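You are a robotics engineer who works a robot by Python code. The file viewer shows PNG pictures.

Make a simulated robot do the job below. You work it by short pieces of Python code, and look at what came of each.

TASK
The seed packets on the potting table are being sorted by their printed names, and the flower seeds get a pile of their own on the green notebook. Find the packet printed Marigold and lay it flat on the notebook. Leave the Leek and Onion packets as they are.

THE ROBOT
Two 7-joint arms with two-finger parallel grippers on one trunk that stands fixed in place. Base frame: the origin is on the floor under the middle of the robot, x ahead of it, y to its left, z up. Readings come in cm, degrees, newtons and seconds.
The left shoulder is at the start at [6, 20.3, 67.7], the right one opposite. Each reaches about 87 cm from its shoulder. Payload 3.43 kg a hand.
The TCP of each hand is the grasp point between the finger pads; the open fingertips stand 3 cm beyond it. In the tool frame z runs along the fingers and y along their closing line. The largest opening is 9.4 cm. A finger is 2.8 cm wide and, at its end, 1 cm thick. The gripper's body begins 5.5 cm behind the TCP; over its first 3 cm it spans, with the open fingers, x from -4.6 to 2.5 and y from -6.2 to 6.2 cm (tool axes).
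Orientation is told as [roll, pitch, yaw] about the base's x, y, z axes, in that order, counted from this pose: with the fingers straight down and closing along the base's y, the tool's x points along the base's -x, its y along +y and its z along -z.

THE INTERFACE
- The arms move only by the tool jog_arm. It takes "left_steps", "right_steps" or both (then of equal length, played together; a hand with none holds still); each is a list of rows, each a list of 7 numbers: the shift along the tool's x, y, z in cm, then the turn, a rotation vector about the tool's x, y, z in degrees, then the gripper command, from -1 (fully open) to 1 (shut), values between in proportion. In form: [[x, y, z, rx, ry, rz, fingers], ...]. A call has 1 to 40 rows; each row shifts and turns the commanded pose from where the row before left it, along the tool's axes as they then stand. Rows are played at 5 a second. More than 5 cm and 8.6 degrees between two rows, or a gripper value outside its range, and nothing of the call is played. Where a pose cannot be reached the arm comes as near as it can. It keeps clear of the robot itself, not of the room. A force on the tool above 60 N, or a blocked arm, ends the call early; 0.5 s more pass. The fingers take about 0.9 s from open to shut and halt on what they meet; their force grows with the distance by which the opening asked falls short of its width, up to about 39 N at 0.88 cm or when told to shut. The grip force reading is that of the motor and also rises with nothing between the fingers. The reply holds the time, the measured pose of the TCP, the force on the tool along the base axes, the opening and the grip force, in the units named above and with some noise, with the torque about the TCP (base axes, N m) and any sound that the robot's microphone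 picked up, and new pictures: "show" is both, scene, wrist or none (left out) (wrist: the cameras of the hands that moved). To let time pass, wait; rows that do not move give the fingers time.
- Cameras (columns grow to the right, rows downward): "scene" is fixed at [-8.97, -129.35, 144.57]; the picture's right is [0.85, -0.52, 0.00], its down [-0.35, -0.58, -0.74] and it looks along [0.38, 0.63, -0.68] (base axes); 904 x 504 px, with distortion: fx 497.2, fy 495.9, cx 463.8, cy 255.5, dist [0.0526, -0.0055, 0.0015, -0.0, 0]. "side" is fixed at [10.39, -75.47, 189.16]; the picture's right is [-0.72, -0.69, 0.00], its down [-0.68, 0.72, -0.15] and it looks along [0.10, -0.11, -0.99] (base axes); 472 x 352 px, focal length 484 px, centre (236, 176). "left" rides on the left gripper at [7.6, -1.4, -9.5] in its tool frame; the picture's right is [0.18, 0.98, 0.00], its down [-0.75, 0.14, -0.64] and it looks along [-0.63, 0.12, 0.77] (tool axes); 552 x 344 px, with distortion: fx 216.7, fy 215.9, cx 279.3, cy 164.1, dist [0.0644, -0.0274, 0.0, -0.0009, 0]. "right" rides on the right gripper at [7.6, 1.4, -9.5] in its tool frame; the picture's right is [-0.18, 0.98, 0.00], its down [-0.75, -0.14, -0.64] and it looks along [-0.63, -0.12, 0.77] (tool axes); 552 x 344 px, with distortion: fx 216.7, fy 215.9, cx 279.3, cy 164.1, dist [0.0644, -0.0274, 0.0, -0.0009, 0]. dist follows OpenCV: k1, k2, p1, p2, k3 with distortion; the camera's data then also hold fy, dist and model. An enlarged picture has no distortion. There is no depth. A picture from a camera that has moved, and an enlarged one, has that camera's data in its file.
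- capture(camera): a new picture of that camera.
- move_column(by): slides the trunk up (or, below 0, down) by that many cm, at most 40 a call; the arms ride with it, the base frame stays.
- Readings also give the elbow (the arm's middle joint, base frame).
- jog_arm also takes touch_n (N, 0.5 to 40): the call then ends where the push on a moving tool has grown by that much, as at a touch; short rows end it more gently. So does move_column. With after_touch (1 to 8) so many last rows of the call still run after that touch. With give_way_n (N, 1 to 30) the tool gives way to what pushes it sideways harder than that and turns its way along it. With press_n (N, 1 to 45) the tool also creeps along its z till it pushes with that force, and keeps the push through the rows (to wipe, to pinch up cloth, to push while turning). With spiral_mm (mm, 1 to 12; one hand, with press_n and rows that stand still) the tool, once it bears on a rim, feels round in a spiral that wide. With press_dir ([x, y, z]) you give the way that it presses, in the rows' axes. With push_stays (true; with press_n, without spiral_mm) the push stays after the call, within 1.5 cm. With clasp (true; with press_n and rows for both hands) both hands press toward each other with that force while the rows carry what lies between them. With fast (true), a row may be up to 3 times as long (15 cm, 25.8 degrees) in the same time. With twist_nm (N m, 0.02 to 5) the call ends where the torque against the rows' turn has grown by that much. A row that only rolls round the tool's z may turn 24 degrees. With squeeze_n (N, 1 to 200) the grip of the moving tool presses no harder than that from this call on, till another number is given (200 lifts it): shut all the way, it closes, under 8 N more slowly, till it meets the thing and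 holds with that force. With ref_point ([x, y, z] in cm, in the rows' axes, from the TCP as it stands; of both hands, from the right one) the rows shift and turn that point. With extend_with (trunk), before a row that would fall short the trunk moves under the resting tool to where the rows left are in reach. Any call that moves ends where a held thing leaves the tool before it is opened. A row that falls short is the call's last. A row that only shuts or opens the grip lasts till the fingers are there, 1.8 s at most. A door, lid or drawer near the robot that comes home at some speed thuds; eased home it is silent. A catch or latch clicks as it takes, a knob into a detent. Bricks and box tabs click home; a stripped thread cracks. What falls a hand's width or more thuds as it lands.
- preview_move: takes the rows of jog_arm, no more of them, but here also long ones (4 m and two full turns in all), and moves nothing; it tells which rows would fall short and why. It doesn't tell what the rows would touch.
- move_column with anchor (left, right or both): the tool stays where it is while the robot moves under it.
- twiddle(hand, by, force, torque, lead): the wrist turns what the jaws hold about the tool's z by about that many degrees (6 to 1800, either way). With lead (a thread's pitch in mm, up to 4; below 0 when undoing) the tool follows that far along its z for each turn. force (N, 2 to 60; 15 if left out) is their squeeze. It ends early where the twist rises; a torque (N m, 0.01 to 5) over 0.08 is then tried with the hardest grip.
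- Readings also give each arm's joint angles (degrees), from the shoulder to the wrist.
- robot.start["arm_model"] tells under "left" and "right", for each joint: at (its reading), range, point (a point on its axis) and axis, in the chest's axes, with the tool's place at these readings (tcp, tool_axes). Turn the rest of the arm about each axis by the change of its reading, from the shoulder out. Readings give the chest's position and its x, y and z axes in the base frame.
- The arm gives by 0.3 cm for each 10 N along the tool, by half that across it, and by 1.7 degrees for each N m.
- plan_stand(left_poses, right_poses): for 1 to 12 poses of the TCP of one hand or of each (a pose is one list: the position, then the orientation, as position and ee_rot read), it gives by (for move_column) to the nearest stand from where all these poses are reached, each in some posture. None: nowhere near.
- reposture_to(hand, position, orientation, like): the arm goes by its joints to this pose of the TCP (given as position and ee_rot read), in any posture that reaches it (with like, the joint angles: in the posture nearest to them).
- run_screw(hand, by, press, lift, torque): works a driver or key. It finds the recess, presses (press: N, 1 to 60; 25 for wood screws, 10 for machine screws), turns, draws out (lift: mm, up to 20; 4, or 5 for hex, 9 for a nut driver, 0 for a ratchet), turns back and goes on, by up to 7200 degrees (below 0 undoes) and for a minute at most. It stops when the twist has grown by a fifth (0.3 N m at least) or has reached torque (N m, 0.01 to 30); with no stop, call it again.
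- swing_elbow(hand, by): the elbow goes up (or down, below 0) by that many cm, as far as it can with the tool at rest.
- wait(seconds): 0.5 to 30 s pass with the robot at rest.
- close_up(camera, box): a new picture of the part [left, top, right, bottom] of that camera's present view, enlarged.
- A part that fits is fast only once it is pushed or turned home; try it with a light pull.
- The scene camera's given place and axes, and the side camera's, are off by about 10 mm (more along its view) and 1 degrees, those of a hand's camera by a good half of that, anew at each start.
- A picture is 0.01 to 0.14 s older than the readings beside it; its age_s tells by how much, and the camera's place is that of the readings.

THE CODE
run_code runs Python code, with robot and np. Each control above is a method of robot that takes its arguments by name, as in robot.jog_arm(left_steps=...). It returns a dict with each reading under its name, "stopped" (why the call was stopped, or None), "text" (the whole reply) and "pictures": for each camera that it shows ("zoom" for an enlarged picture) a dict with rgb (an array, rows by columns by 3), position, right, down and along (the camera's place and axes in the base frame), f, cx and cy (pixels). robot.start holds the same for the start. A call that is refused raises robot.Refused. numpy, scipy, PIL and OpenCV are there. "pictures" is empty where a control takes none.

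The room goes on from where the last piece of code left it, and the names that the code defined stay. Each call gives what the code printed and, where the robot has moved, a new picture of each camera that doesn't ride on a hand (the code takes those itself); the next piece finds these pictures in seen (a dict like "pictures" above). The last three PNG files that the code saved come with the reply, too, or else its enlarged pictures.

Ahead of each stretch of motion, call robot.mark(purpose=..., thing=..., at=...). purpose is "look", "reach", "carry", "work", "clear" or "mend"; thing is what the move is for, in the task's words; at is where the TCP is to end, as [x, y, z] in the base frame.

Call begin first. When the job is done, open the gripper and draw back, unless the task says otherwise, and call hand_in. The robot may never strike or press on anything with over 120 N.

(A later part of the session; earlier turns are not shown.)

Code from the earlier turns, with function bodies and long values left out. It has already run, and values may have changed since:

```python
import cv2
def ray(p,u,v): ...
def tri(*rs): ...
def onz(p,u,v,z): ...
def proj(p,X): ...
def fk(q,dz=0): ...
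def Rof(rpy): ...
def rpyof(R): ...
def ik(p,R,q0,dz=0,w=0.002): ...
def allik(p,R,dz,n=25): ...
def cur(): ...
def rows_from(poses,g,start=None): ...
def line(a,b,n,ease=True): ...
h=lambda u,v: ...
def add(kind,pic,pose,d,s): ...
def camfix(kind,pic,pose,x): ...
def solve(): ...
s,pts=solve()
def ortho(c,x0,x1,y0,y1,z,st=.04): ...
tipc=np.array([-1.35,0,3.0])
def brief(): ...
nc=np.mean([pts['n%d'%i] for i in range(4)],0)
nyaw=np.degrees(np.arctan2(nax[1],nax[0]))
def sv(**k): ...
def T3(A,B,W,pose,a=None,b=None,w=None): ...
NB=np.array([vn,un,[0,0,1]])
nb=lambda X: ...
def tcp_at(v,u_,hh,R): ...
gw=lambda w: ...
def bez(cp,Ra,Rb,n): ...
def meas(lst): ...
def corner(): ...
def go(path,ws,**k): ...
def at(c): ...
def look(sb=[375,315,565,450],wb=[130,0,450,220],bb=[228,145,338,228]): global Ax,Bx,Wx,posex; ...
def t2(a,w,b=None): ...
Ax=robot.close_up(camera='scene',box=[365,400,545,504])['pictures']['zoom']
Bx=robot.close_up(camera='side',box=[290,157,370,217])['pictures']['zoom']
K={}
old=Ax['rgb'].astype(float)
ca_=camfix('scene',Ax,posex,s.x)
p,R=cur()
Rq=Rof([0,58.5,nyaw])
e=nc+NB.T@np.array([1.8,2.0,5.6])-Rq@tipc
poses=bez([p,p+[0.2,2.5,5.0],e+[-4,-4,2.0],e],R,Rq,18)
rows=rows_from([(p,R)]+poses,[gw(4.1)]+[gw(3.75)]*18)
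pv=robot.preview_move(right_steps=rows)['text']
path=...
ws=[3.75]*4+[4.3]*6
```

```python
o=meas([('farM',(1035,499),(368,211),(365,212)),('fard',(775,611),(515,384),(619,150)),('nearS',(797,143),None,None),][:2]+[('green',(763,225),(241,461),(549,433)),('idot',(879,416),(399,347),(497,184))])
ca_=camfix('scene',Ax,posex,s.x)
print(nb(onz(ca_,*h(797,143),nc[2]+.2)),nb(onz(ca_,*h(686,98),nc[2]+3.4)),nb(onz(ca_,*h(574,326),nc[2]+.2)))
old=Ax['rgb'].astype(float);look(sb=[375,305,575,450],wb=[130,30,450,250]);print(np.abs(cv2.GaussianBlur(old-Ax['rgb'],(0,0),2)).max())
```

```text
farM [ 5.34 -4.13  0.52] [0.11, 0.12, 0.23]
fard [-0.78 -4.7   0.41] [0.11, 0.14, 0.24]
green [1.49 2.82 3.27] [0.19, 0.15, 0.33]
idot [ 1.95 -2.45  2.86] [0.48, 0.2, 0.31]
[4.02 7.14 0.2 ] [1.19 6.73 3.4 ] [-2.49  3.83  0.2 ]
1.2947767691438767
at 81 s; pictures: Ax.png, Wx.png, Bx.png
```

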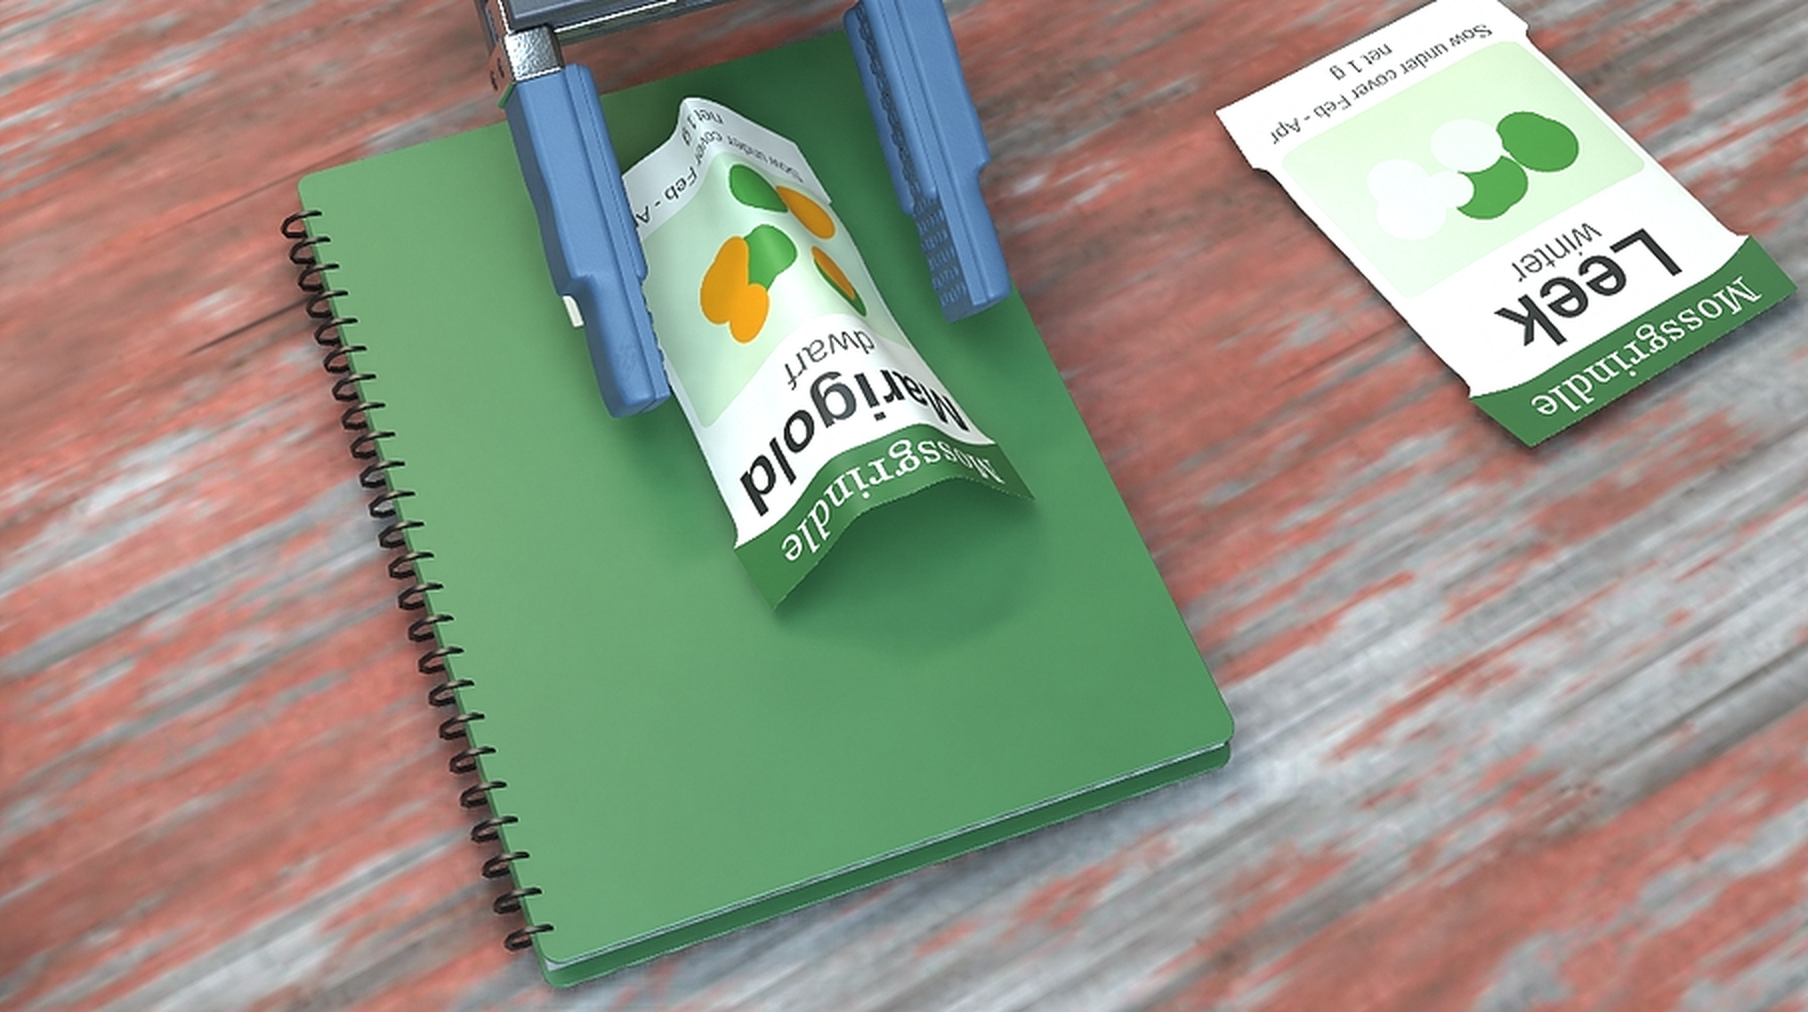

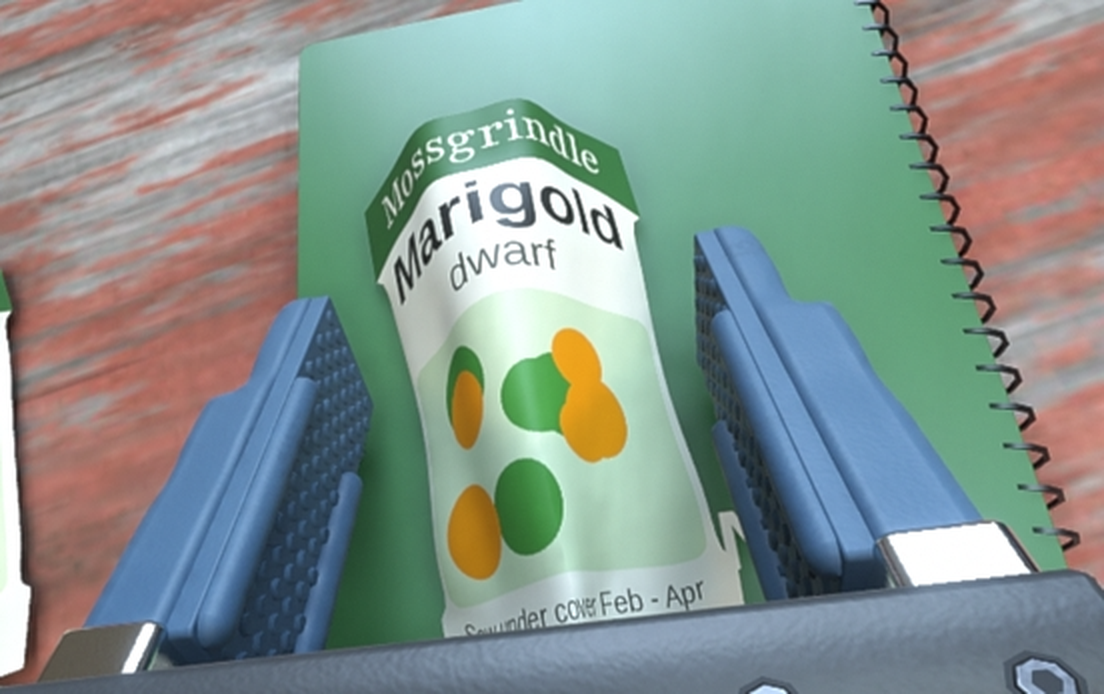

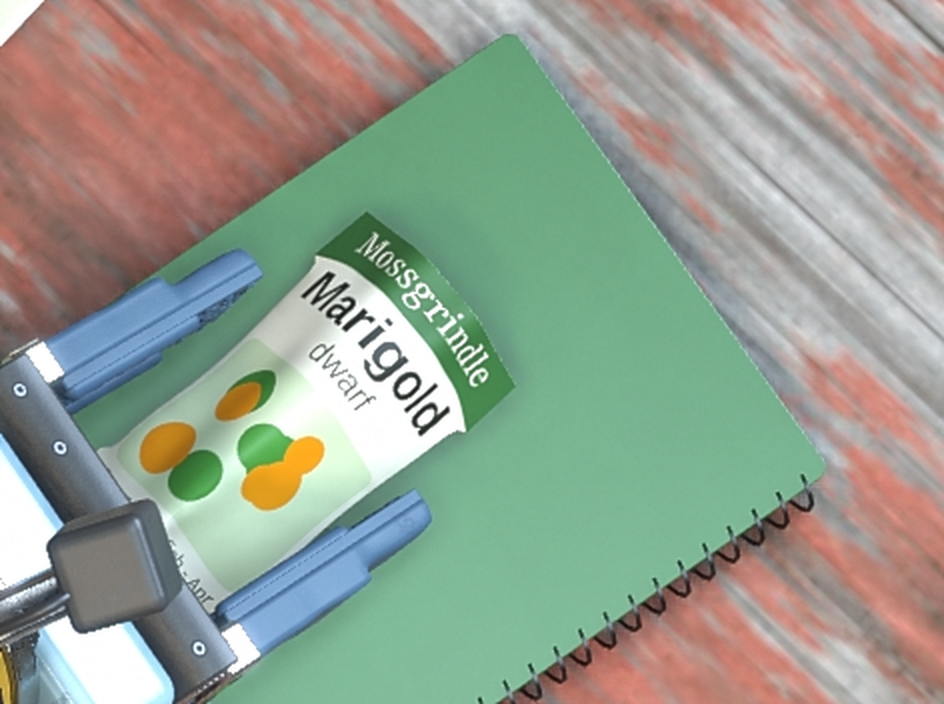

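```python
path=[(1.6,1.0,1.0),(1.6,1.0,1.9),(1.6,1.1,3.0),(1.65,1.2,3.9),(1.65,1.3,4.3),(1.65,1.4,4.4),(1.65,1.4,4.3)]
ws=[6.8,6.8,6.8,5.5,3.6,1.7,0]
robot.mark(purpose='mend',thing='Marigold packet',at=at(path[-1]))
last=go(path,ws);brief();print(corner())
look(sb=[375,305,575,450],wb=[130,30,450,250])
```

```text
{'stopped': None, 'clock': 83.2, 'right_position': [16.19, -86.24, 86.25], 'right_ee_rot': [0.2, 58.4, 78.9], 'right_force': [-0.3, -0.1, -0.4], 'right_wrist_torque': [0.01, 0.01, 0.01], 'right_width': 4.74, 'right_gripper_force': 0.1, 'right_joint angles': [92.7, 8.1, 27.6, 72.5, -61.5, 40.2, -118.0], 'right_elbow': [7.29, -39.49, 98.17], "right joints allow a turn about the tool's z of": [290.0, -50.0]}
[1.64 1.21 4.26]
at 84 s; pictures: scene, side, Ax.png, Wx.png, Bx.png
```

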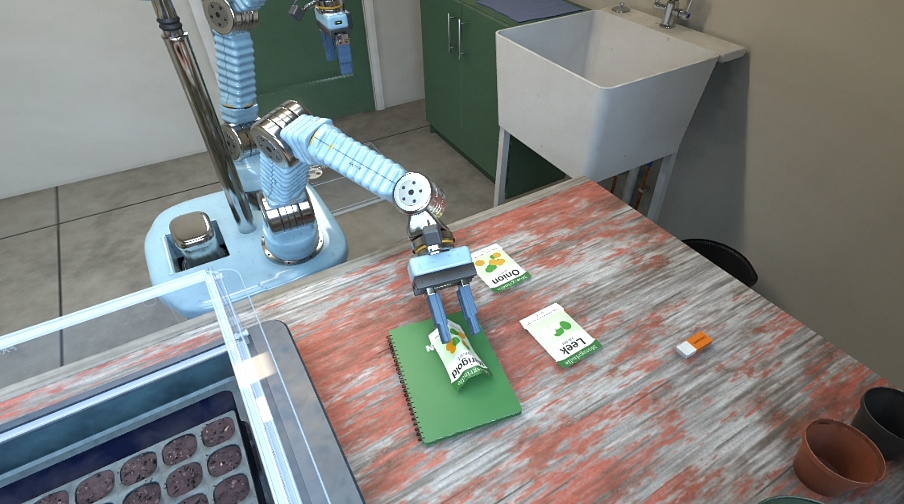

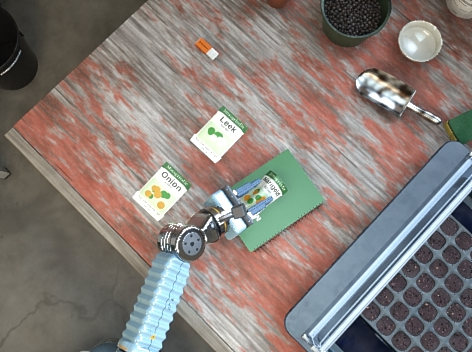

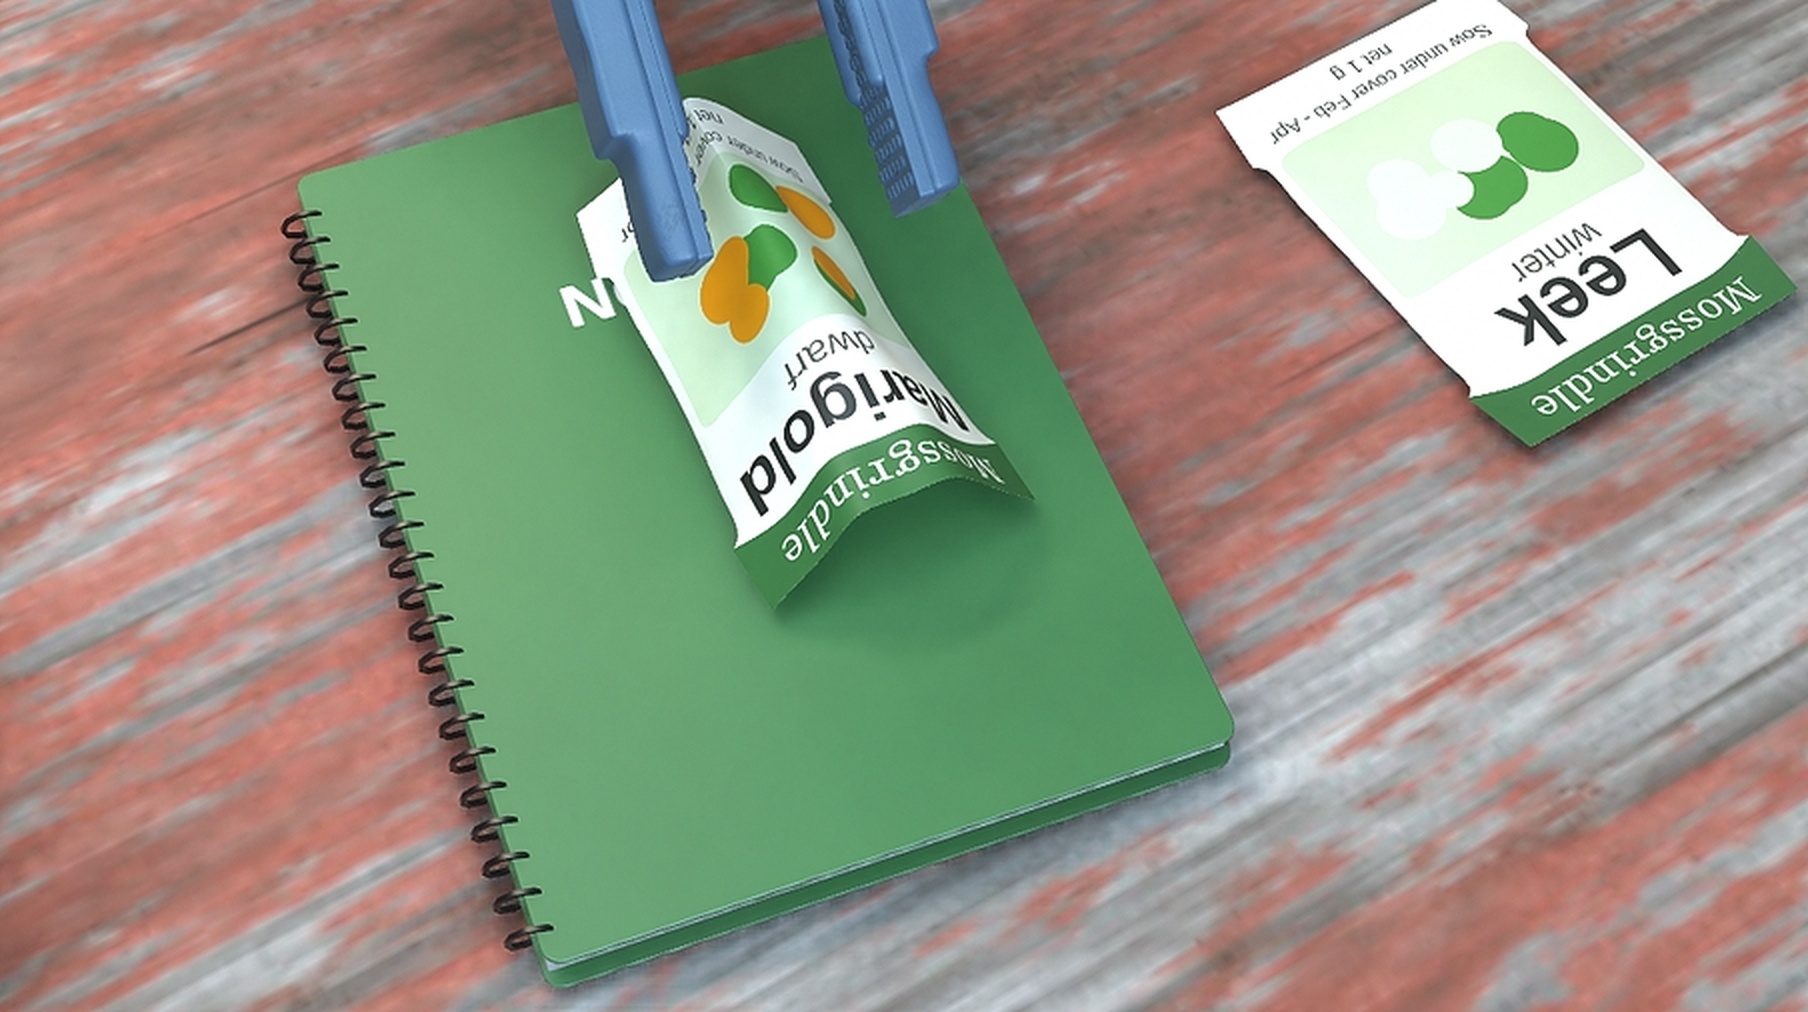

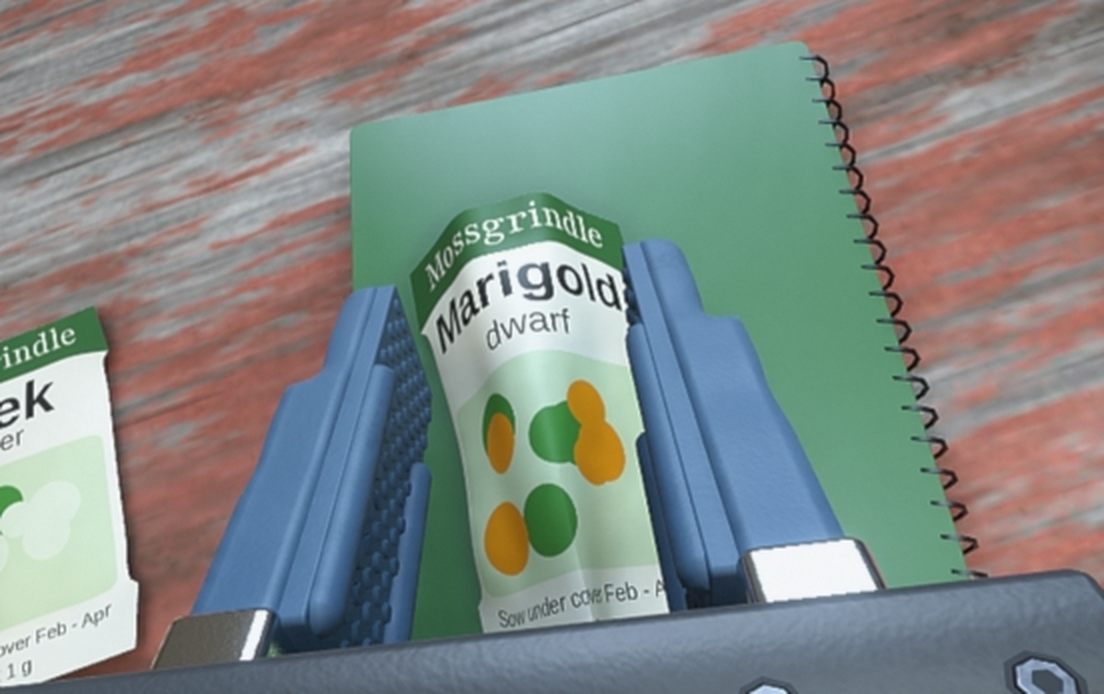

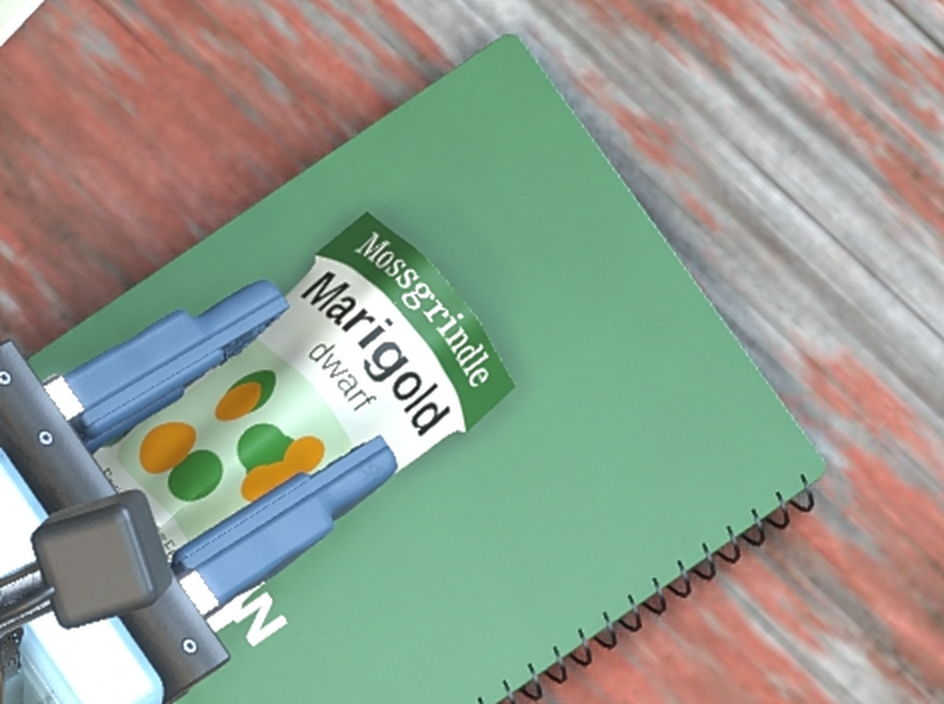

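```python
robot.mark(purpose='mend',thing='Marigold packet',at=at((1.2,1.2,0.8)))
last=robot.jog_arm(right_steps=[[0,0,0,0,0,0,gw(0.25)]],squeeze_n=200);brief()
if last['right_width']<0.7:
    path=[(1.65,1.3,3.7),(1.65,1.3,3.2),(1.6,1.3,2.85),(1.5,1.3,2.5),(1.4,1.3,2.15),(1.3,1.3,1.8),(1.2,1.3,1.5),(1.2,1.3,1.25)]+[(1.2,1.3,1.25-.13*k) for k in range(1,9)]
    last=go(path,0.25,touch_n=5);brief();print(corner())
look(sb=[375,305,575,450],wb=[130,30,450,250])
```

```text
{'stopped': None, 'clock': 84.9, 'right_position': [16.2, -86.28, 86.25], 'right_ee_rot': [0.4, 58.3, 79.0], 'right_force': [-0.2, 0.2, 0.8], 'right_mean force': [0.47, 0.28, 0.15], 'right_wrist_torque': [0.0, 0.03, -0.01], 'right_width': 0.32, 'right_gripper_force': 0.1, 'right_joint angles': [92.6, 8.3, 27.6, 72.2, -61.3, 40.4, -118.3], 'right_elbow': [7.34, -39.54, 98.11], "right joints allow a turn about the tool's z of": [290.0, -50.0]}
{'stopped': None, 'clock': 88.9, 'right_position': [15.95, -86.01, 82.38], 'right_ee_rot': [0.5, 58.6, 79.1], 'right_force': [0.2, 0.1, 3.0], 'right_wrist_torque': [-0.05, -0.01, -0.02], 'right_width': 0.13, 'right_gripper_force': 0.1, 'right_joint angles': [96.6, 8.6, 30.6, 79.3, -69.4, 36.4, -108.6], 'right_elbow': [7.14, -39.65, 98.16], "right joints allow a turn about the tool's z of": [280.0, -60.0]}
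[1.35 1.38 0.4 ]
at 90 s; pictures: scene, side, Ax.png, Wx.png, Bx.png
```

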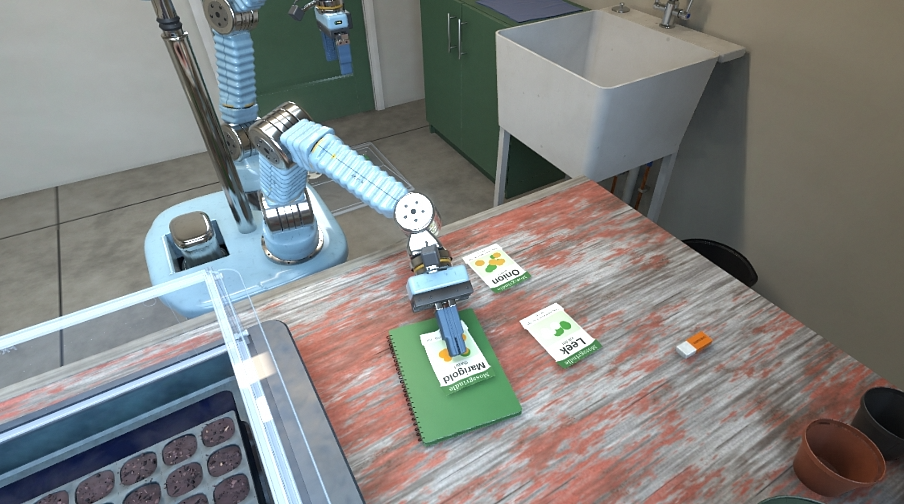

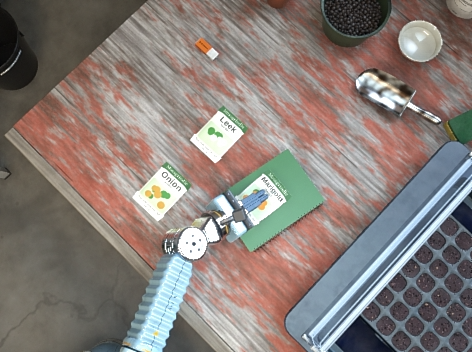

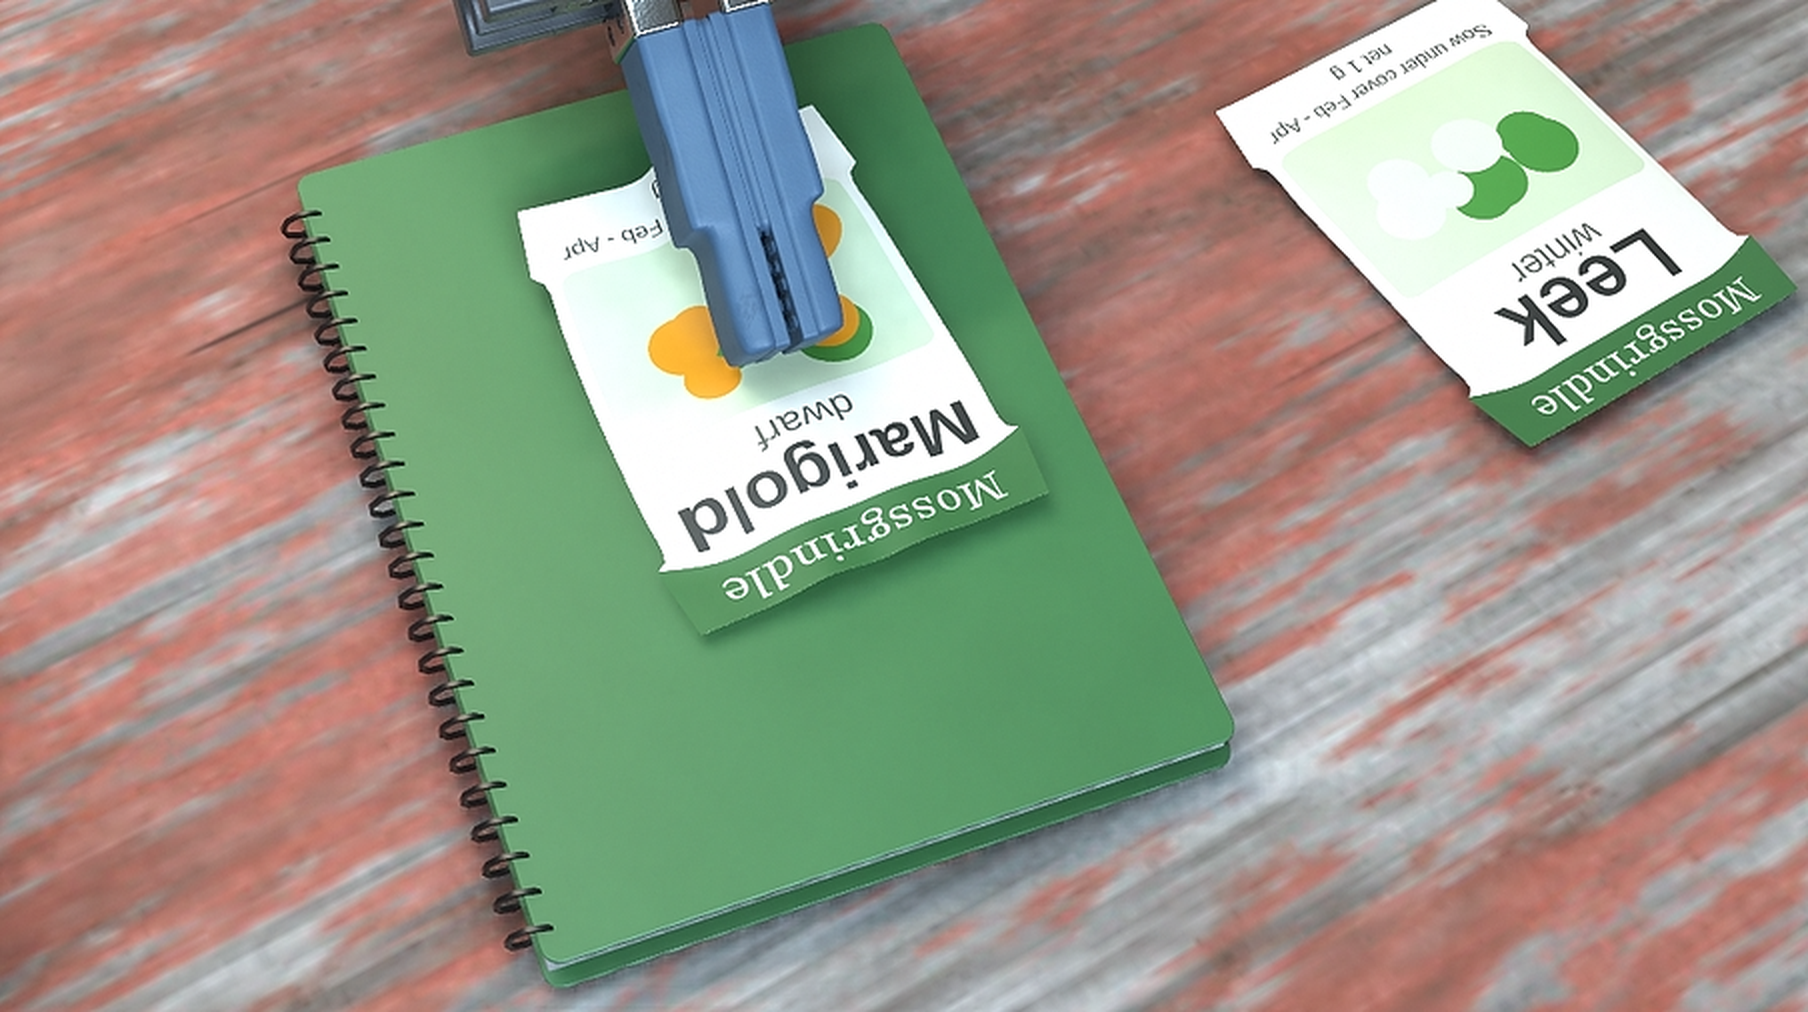

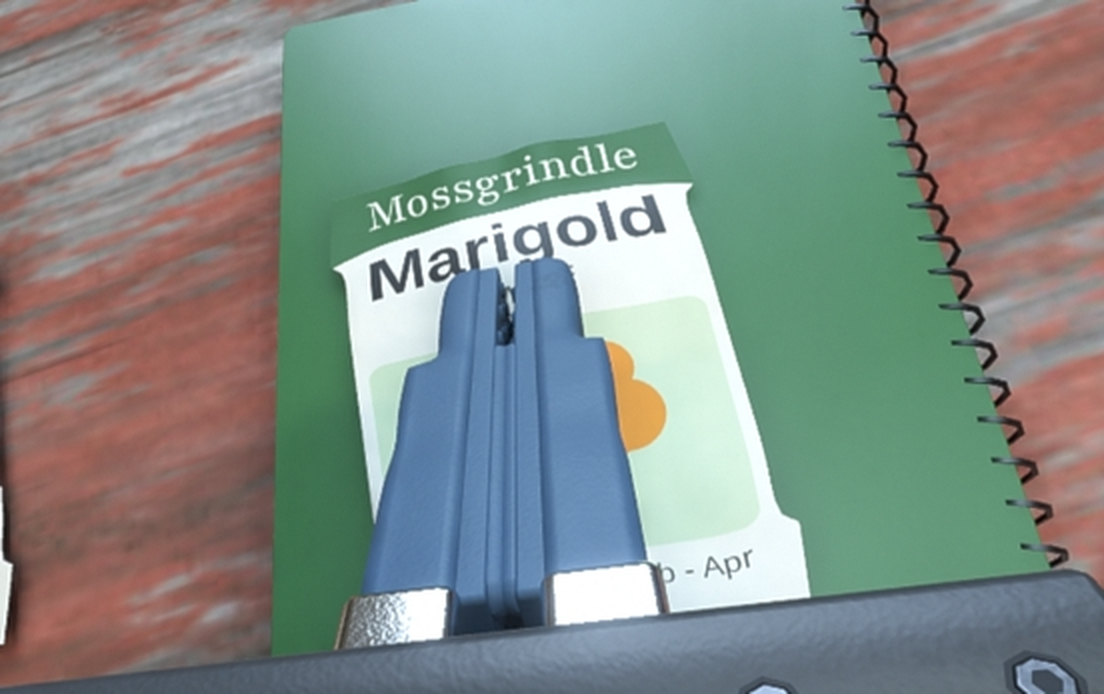

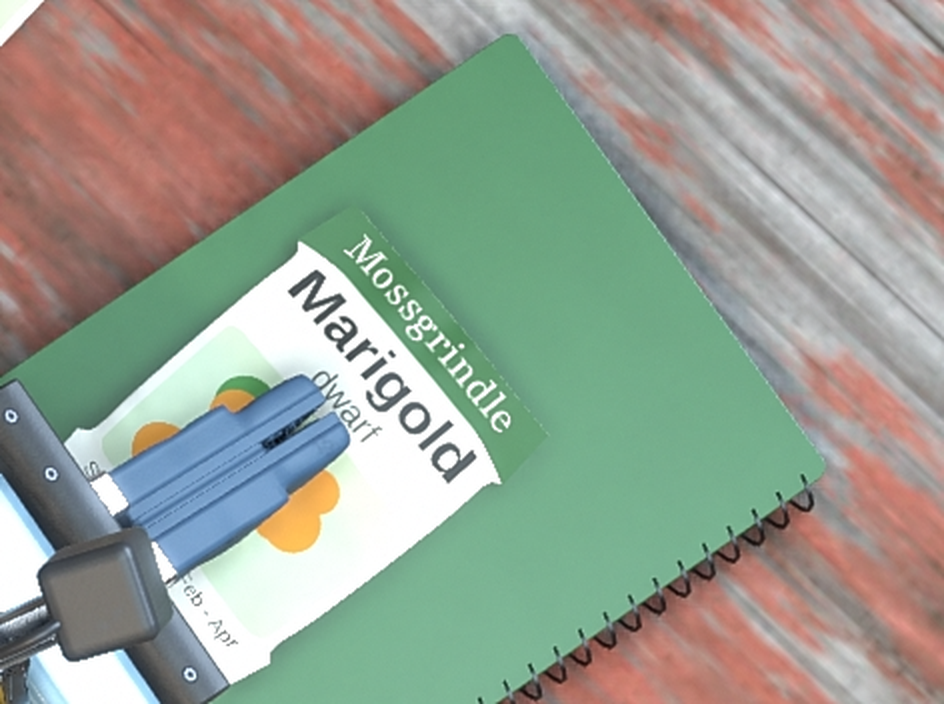

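```python
last=robot.wait(seconds=6);brief()
c0=corner()
robot.mark(purpose='mend',thing='Marigold packet',at=at(c0+[0,0,3]))
last=go([c0+[0,0,d] for d in (.15,.4,.75,1.15,1.6,2.1,2.6,3.0)],0.25);brief();print(corner())
look(sb=[375,305,575,450],wb=[130,30,450,250])
```

```text
{'stopped': None, 'clock': 96.3, 'right_position': [15.95, -86.01, 82.38], 'right_ee_rot': [0.4, 58.6, 79.1], 'right_force': [1.7, -0.8, 2.8], 'right_mean force': [0.56, -0.49, 2.74], 'right_wrist_torque': [-0.05, -0.02, 0.03], 'right_width': 0.18, 'right_gripper_force': 0.1, 'right_joint angles': [96.6, 8.6, 30.6, 79.3, -69.4, 36.3, -108.6], 'right_elbow': [7.14, -39.65, 98.16]}
{'stopped': None, 'clock': 98.4, 'right_position': [15.85, -86.02, 85.15], 'right_ee_rot': [0.5, 58.3, 79.2], 'right_force': [0.6, 0.2, -0.2], 'right_wrist_torque': [0.02, -0.01, 0.02], 'right_width': 0.18, 'right_gripper_force': 0.0, 'right_joint angles': [96.7, 8.0, 31.3, 74.9, -63.6, 39.0, -115.8], 'right_elbow': [6.9, -39.51, 98.1], "right joints allow a turn about the tool's z of": [290.0, -60.0]}
[1.26 1.36 3.16]
at 98 s; pictures: scene, side, Ax.png, Wx.png, Bx.png
```

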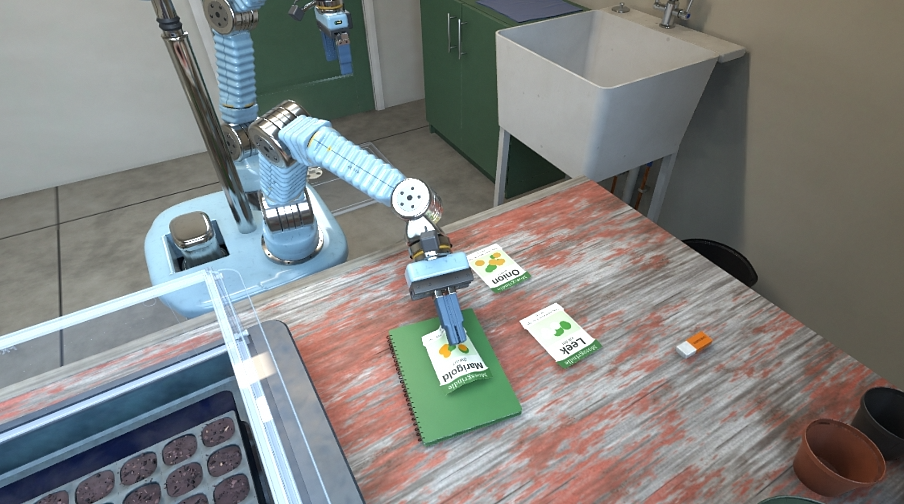

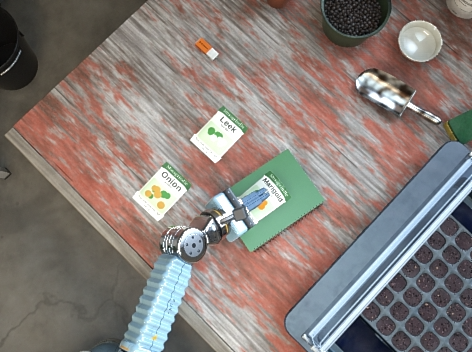

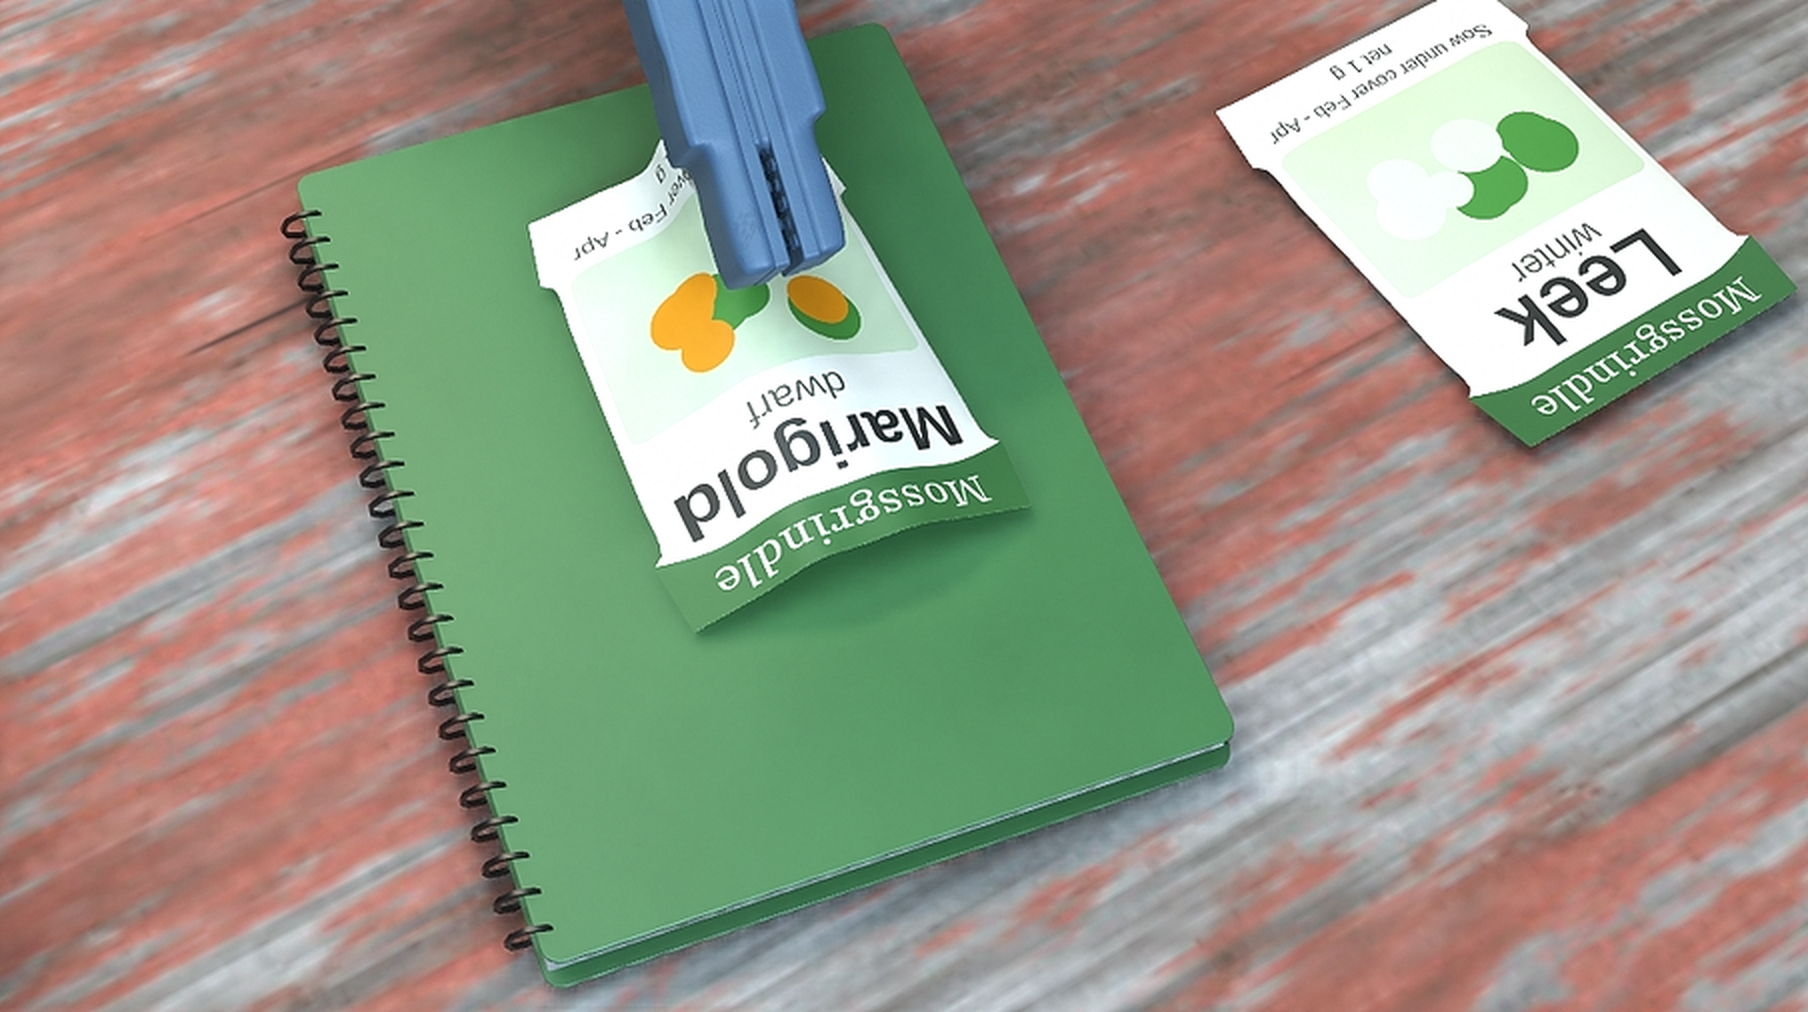

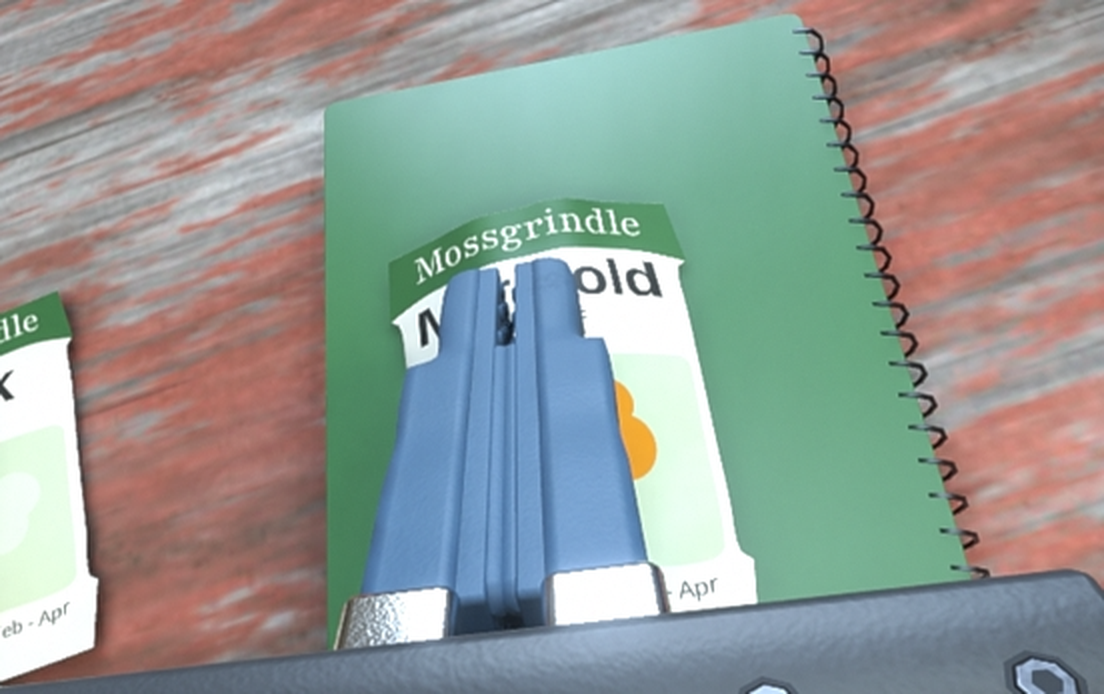

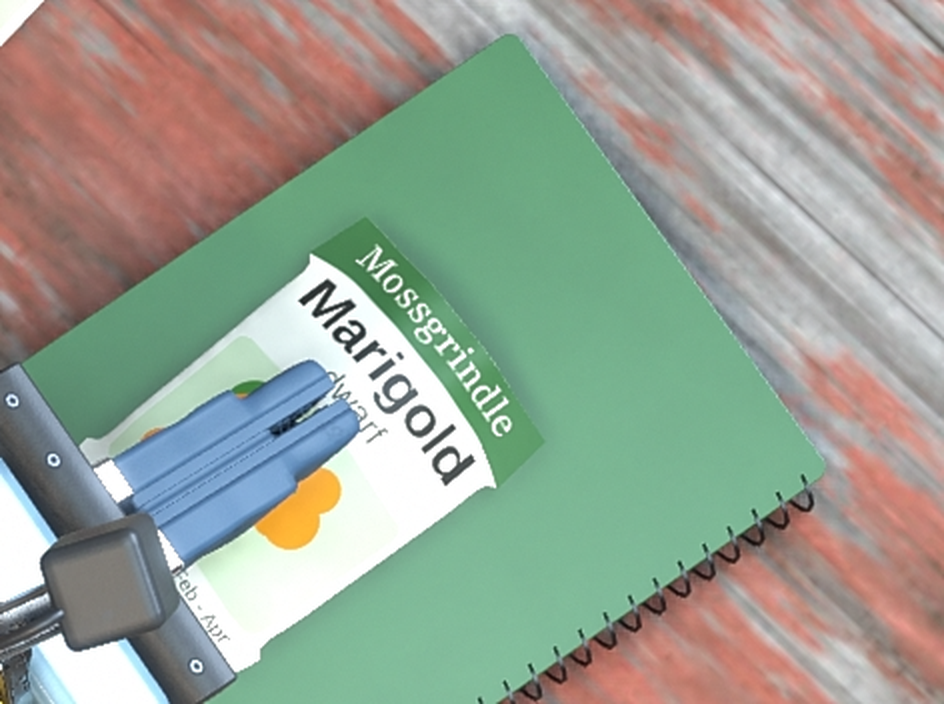

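```python
o=meas([('farM',(1031,507),(366,217),(388,262)),('fard',(698,632),(545,440),(664,204)),('bandM',(999,440),(309,253),(391,321)),('bandd',(655,566),(497,487),(685,260)),('idot',(839,466),(402,378),None),('nA2',(538,287),(260,659),(755,556)),('nS2',(845,190),(88,436),None)])
f_=(o['farM']+o['fard'])/2;n_=(o['nA2']+o['nS2'])/2;d=n_-f_;d[2]=0;d/=np.linalg.norm(d);print(f_,n_,f_+11.45*d)
k_=f_+10.1*d;print(k_)
c0=corner();top=np.array([k_[0],k_[1],2.9])
robot.mark(purpose='mend',thing='Marigold packet',at=at((k_[0],k_[1],.4)))
path=[c0+(top-c0)*t+[0,0,.4*np.sin(np.pi*t)] for t in (.12,.37,.68,.92,1)]+[(k_[0],k_[1],z) for z in (2.45,2.05,1.7,1.35,1.05,.8,.6,.45,.32,.2,.1,0.0)]
last=go(path,0.25,touch_n=6);brief();print(corner())
look(sb=[375,305,575,450],wb=[130,30,450,250])
```

```text
farM [ 5.32 -4.07  0.21] [0.07, 0.09, 0.14]
fard [-2.4  -4.5   0.18] [0.09, 0.08, 0.16]
bandM [ 5.34 -2.23  0.18] [0.05, 0.13, 0.17]
bandd [-2.7  -2.7   0.19] [0.04, 0.08, 0.11]
idot [ 1.41 -2.22  1.08] [0.24, 0.24]
nA2 [-2.93  5.12  0.28] [0.04, 0.14, 0.11]
nS2 [ 4.71  5.6  -0.03] [0.04, 0.04]
[ 1.46 -4.28  0.2 ] [0.89 5.36 0.13] [0.78 7.15 0.2 ]
[0.86 5.8  0.2 ]
{'stopped': None, 'clock': 103.0, 'right_position': [16.2, -81.35, 82.18], 'right_ee_rot': [0.4, 58.6, 79.1], 'right_force': [-0.9, -0.8, 3.3], 'right_wrist_torque': [-0.09, 0.01, 0.01], 'right_width': 0.19, 'right_gripper_force': 0.3, 'right_joint angles': [96.4, 0.9, 29.1, 90.5, -71.1, 34.0, -101.8], 'right_elbow': [7.24, -35.88, 100.47], "right joints allow a turn about the tool's z of": [270.0, -70.0]}
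[0.68 6.   0.2 ]
at 103 s; pictures: scene, side, Ax.png, Wx.png, Bx.png
```

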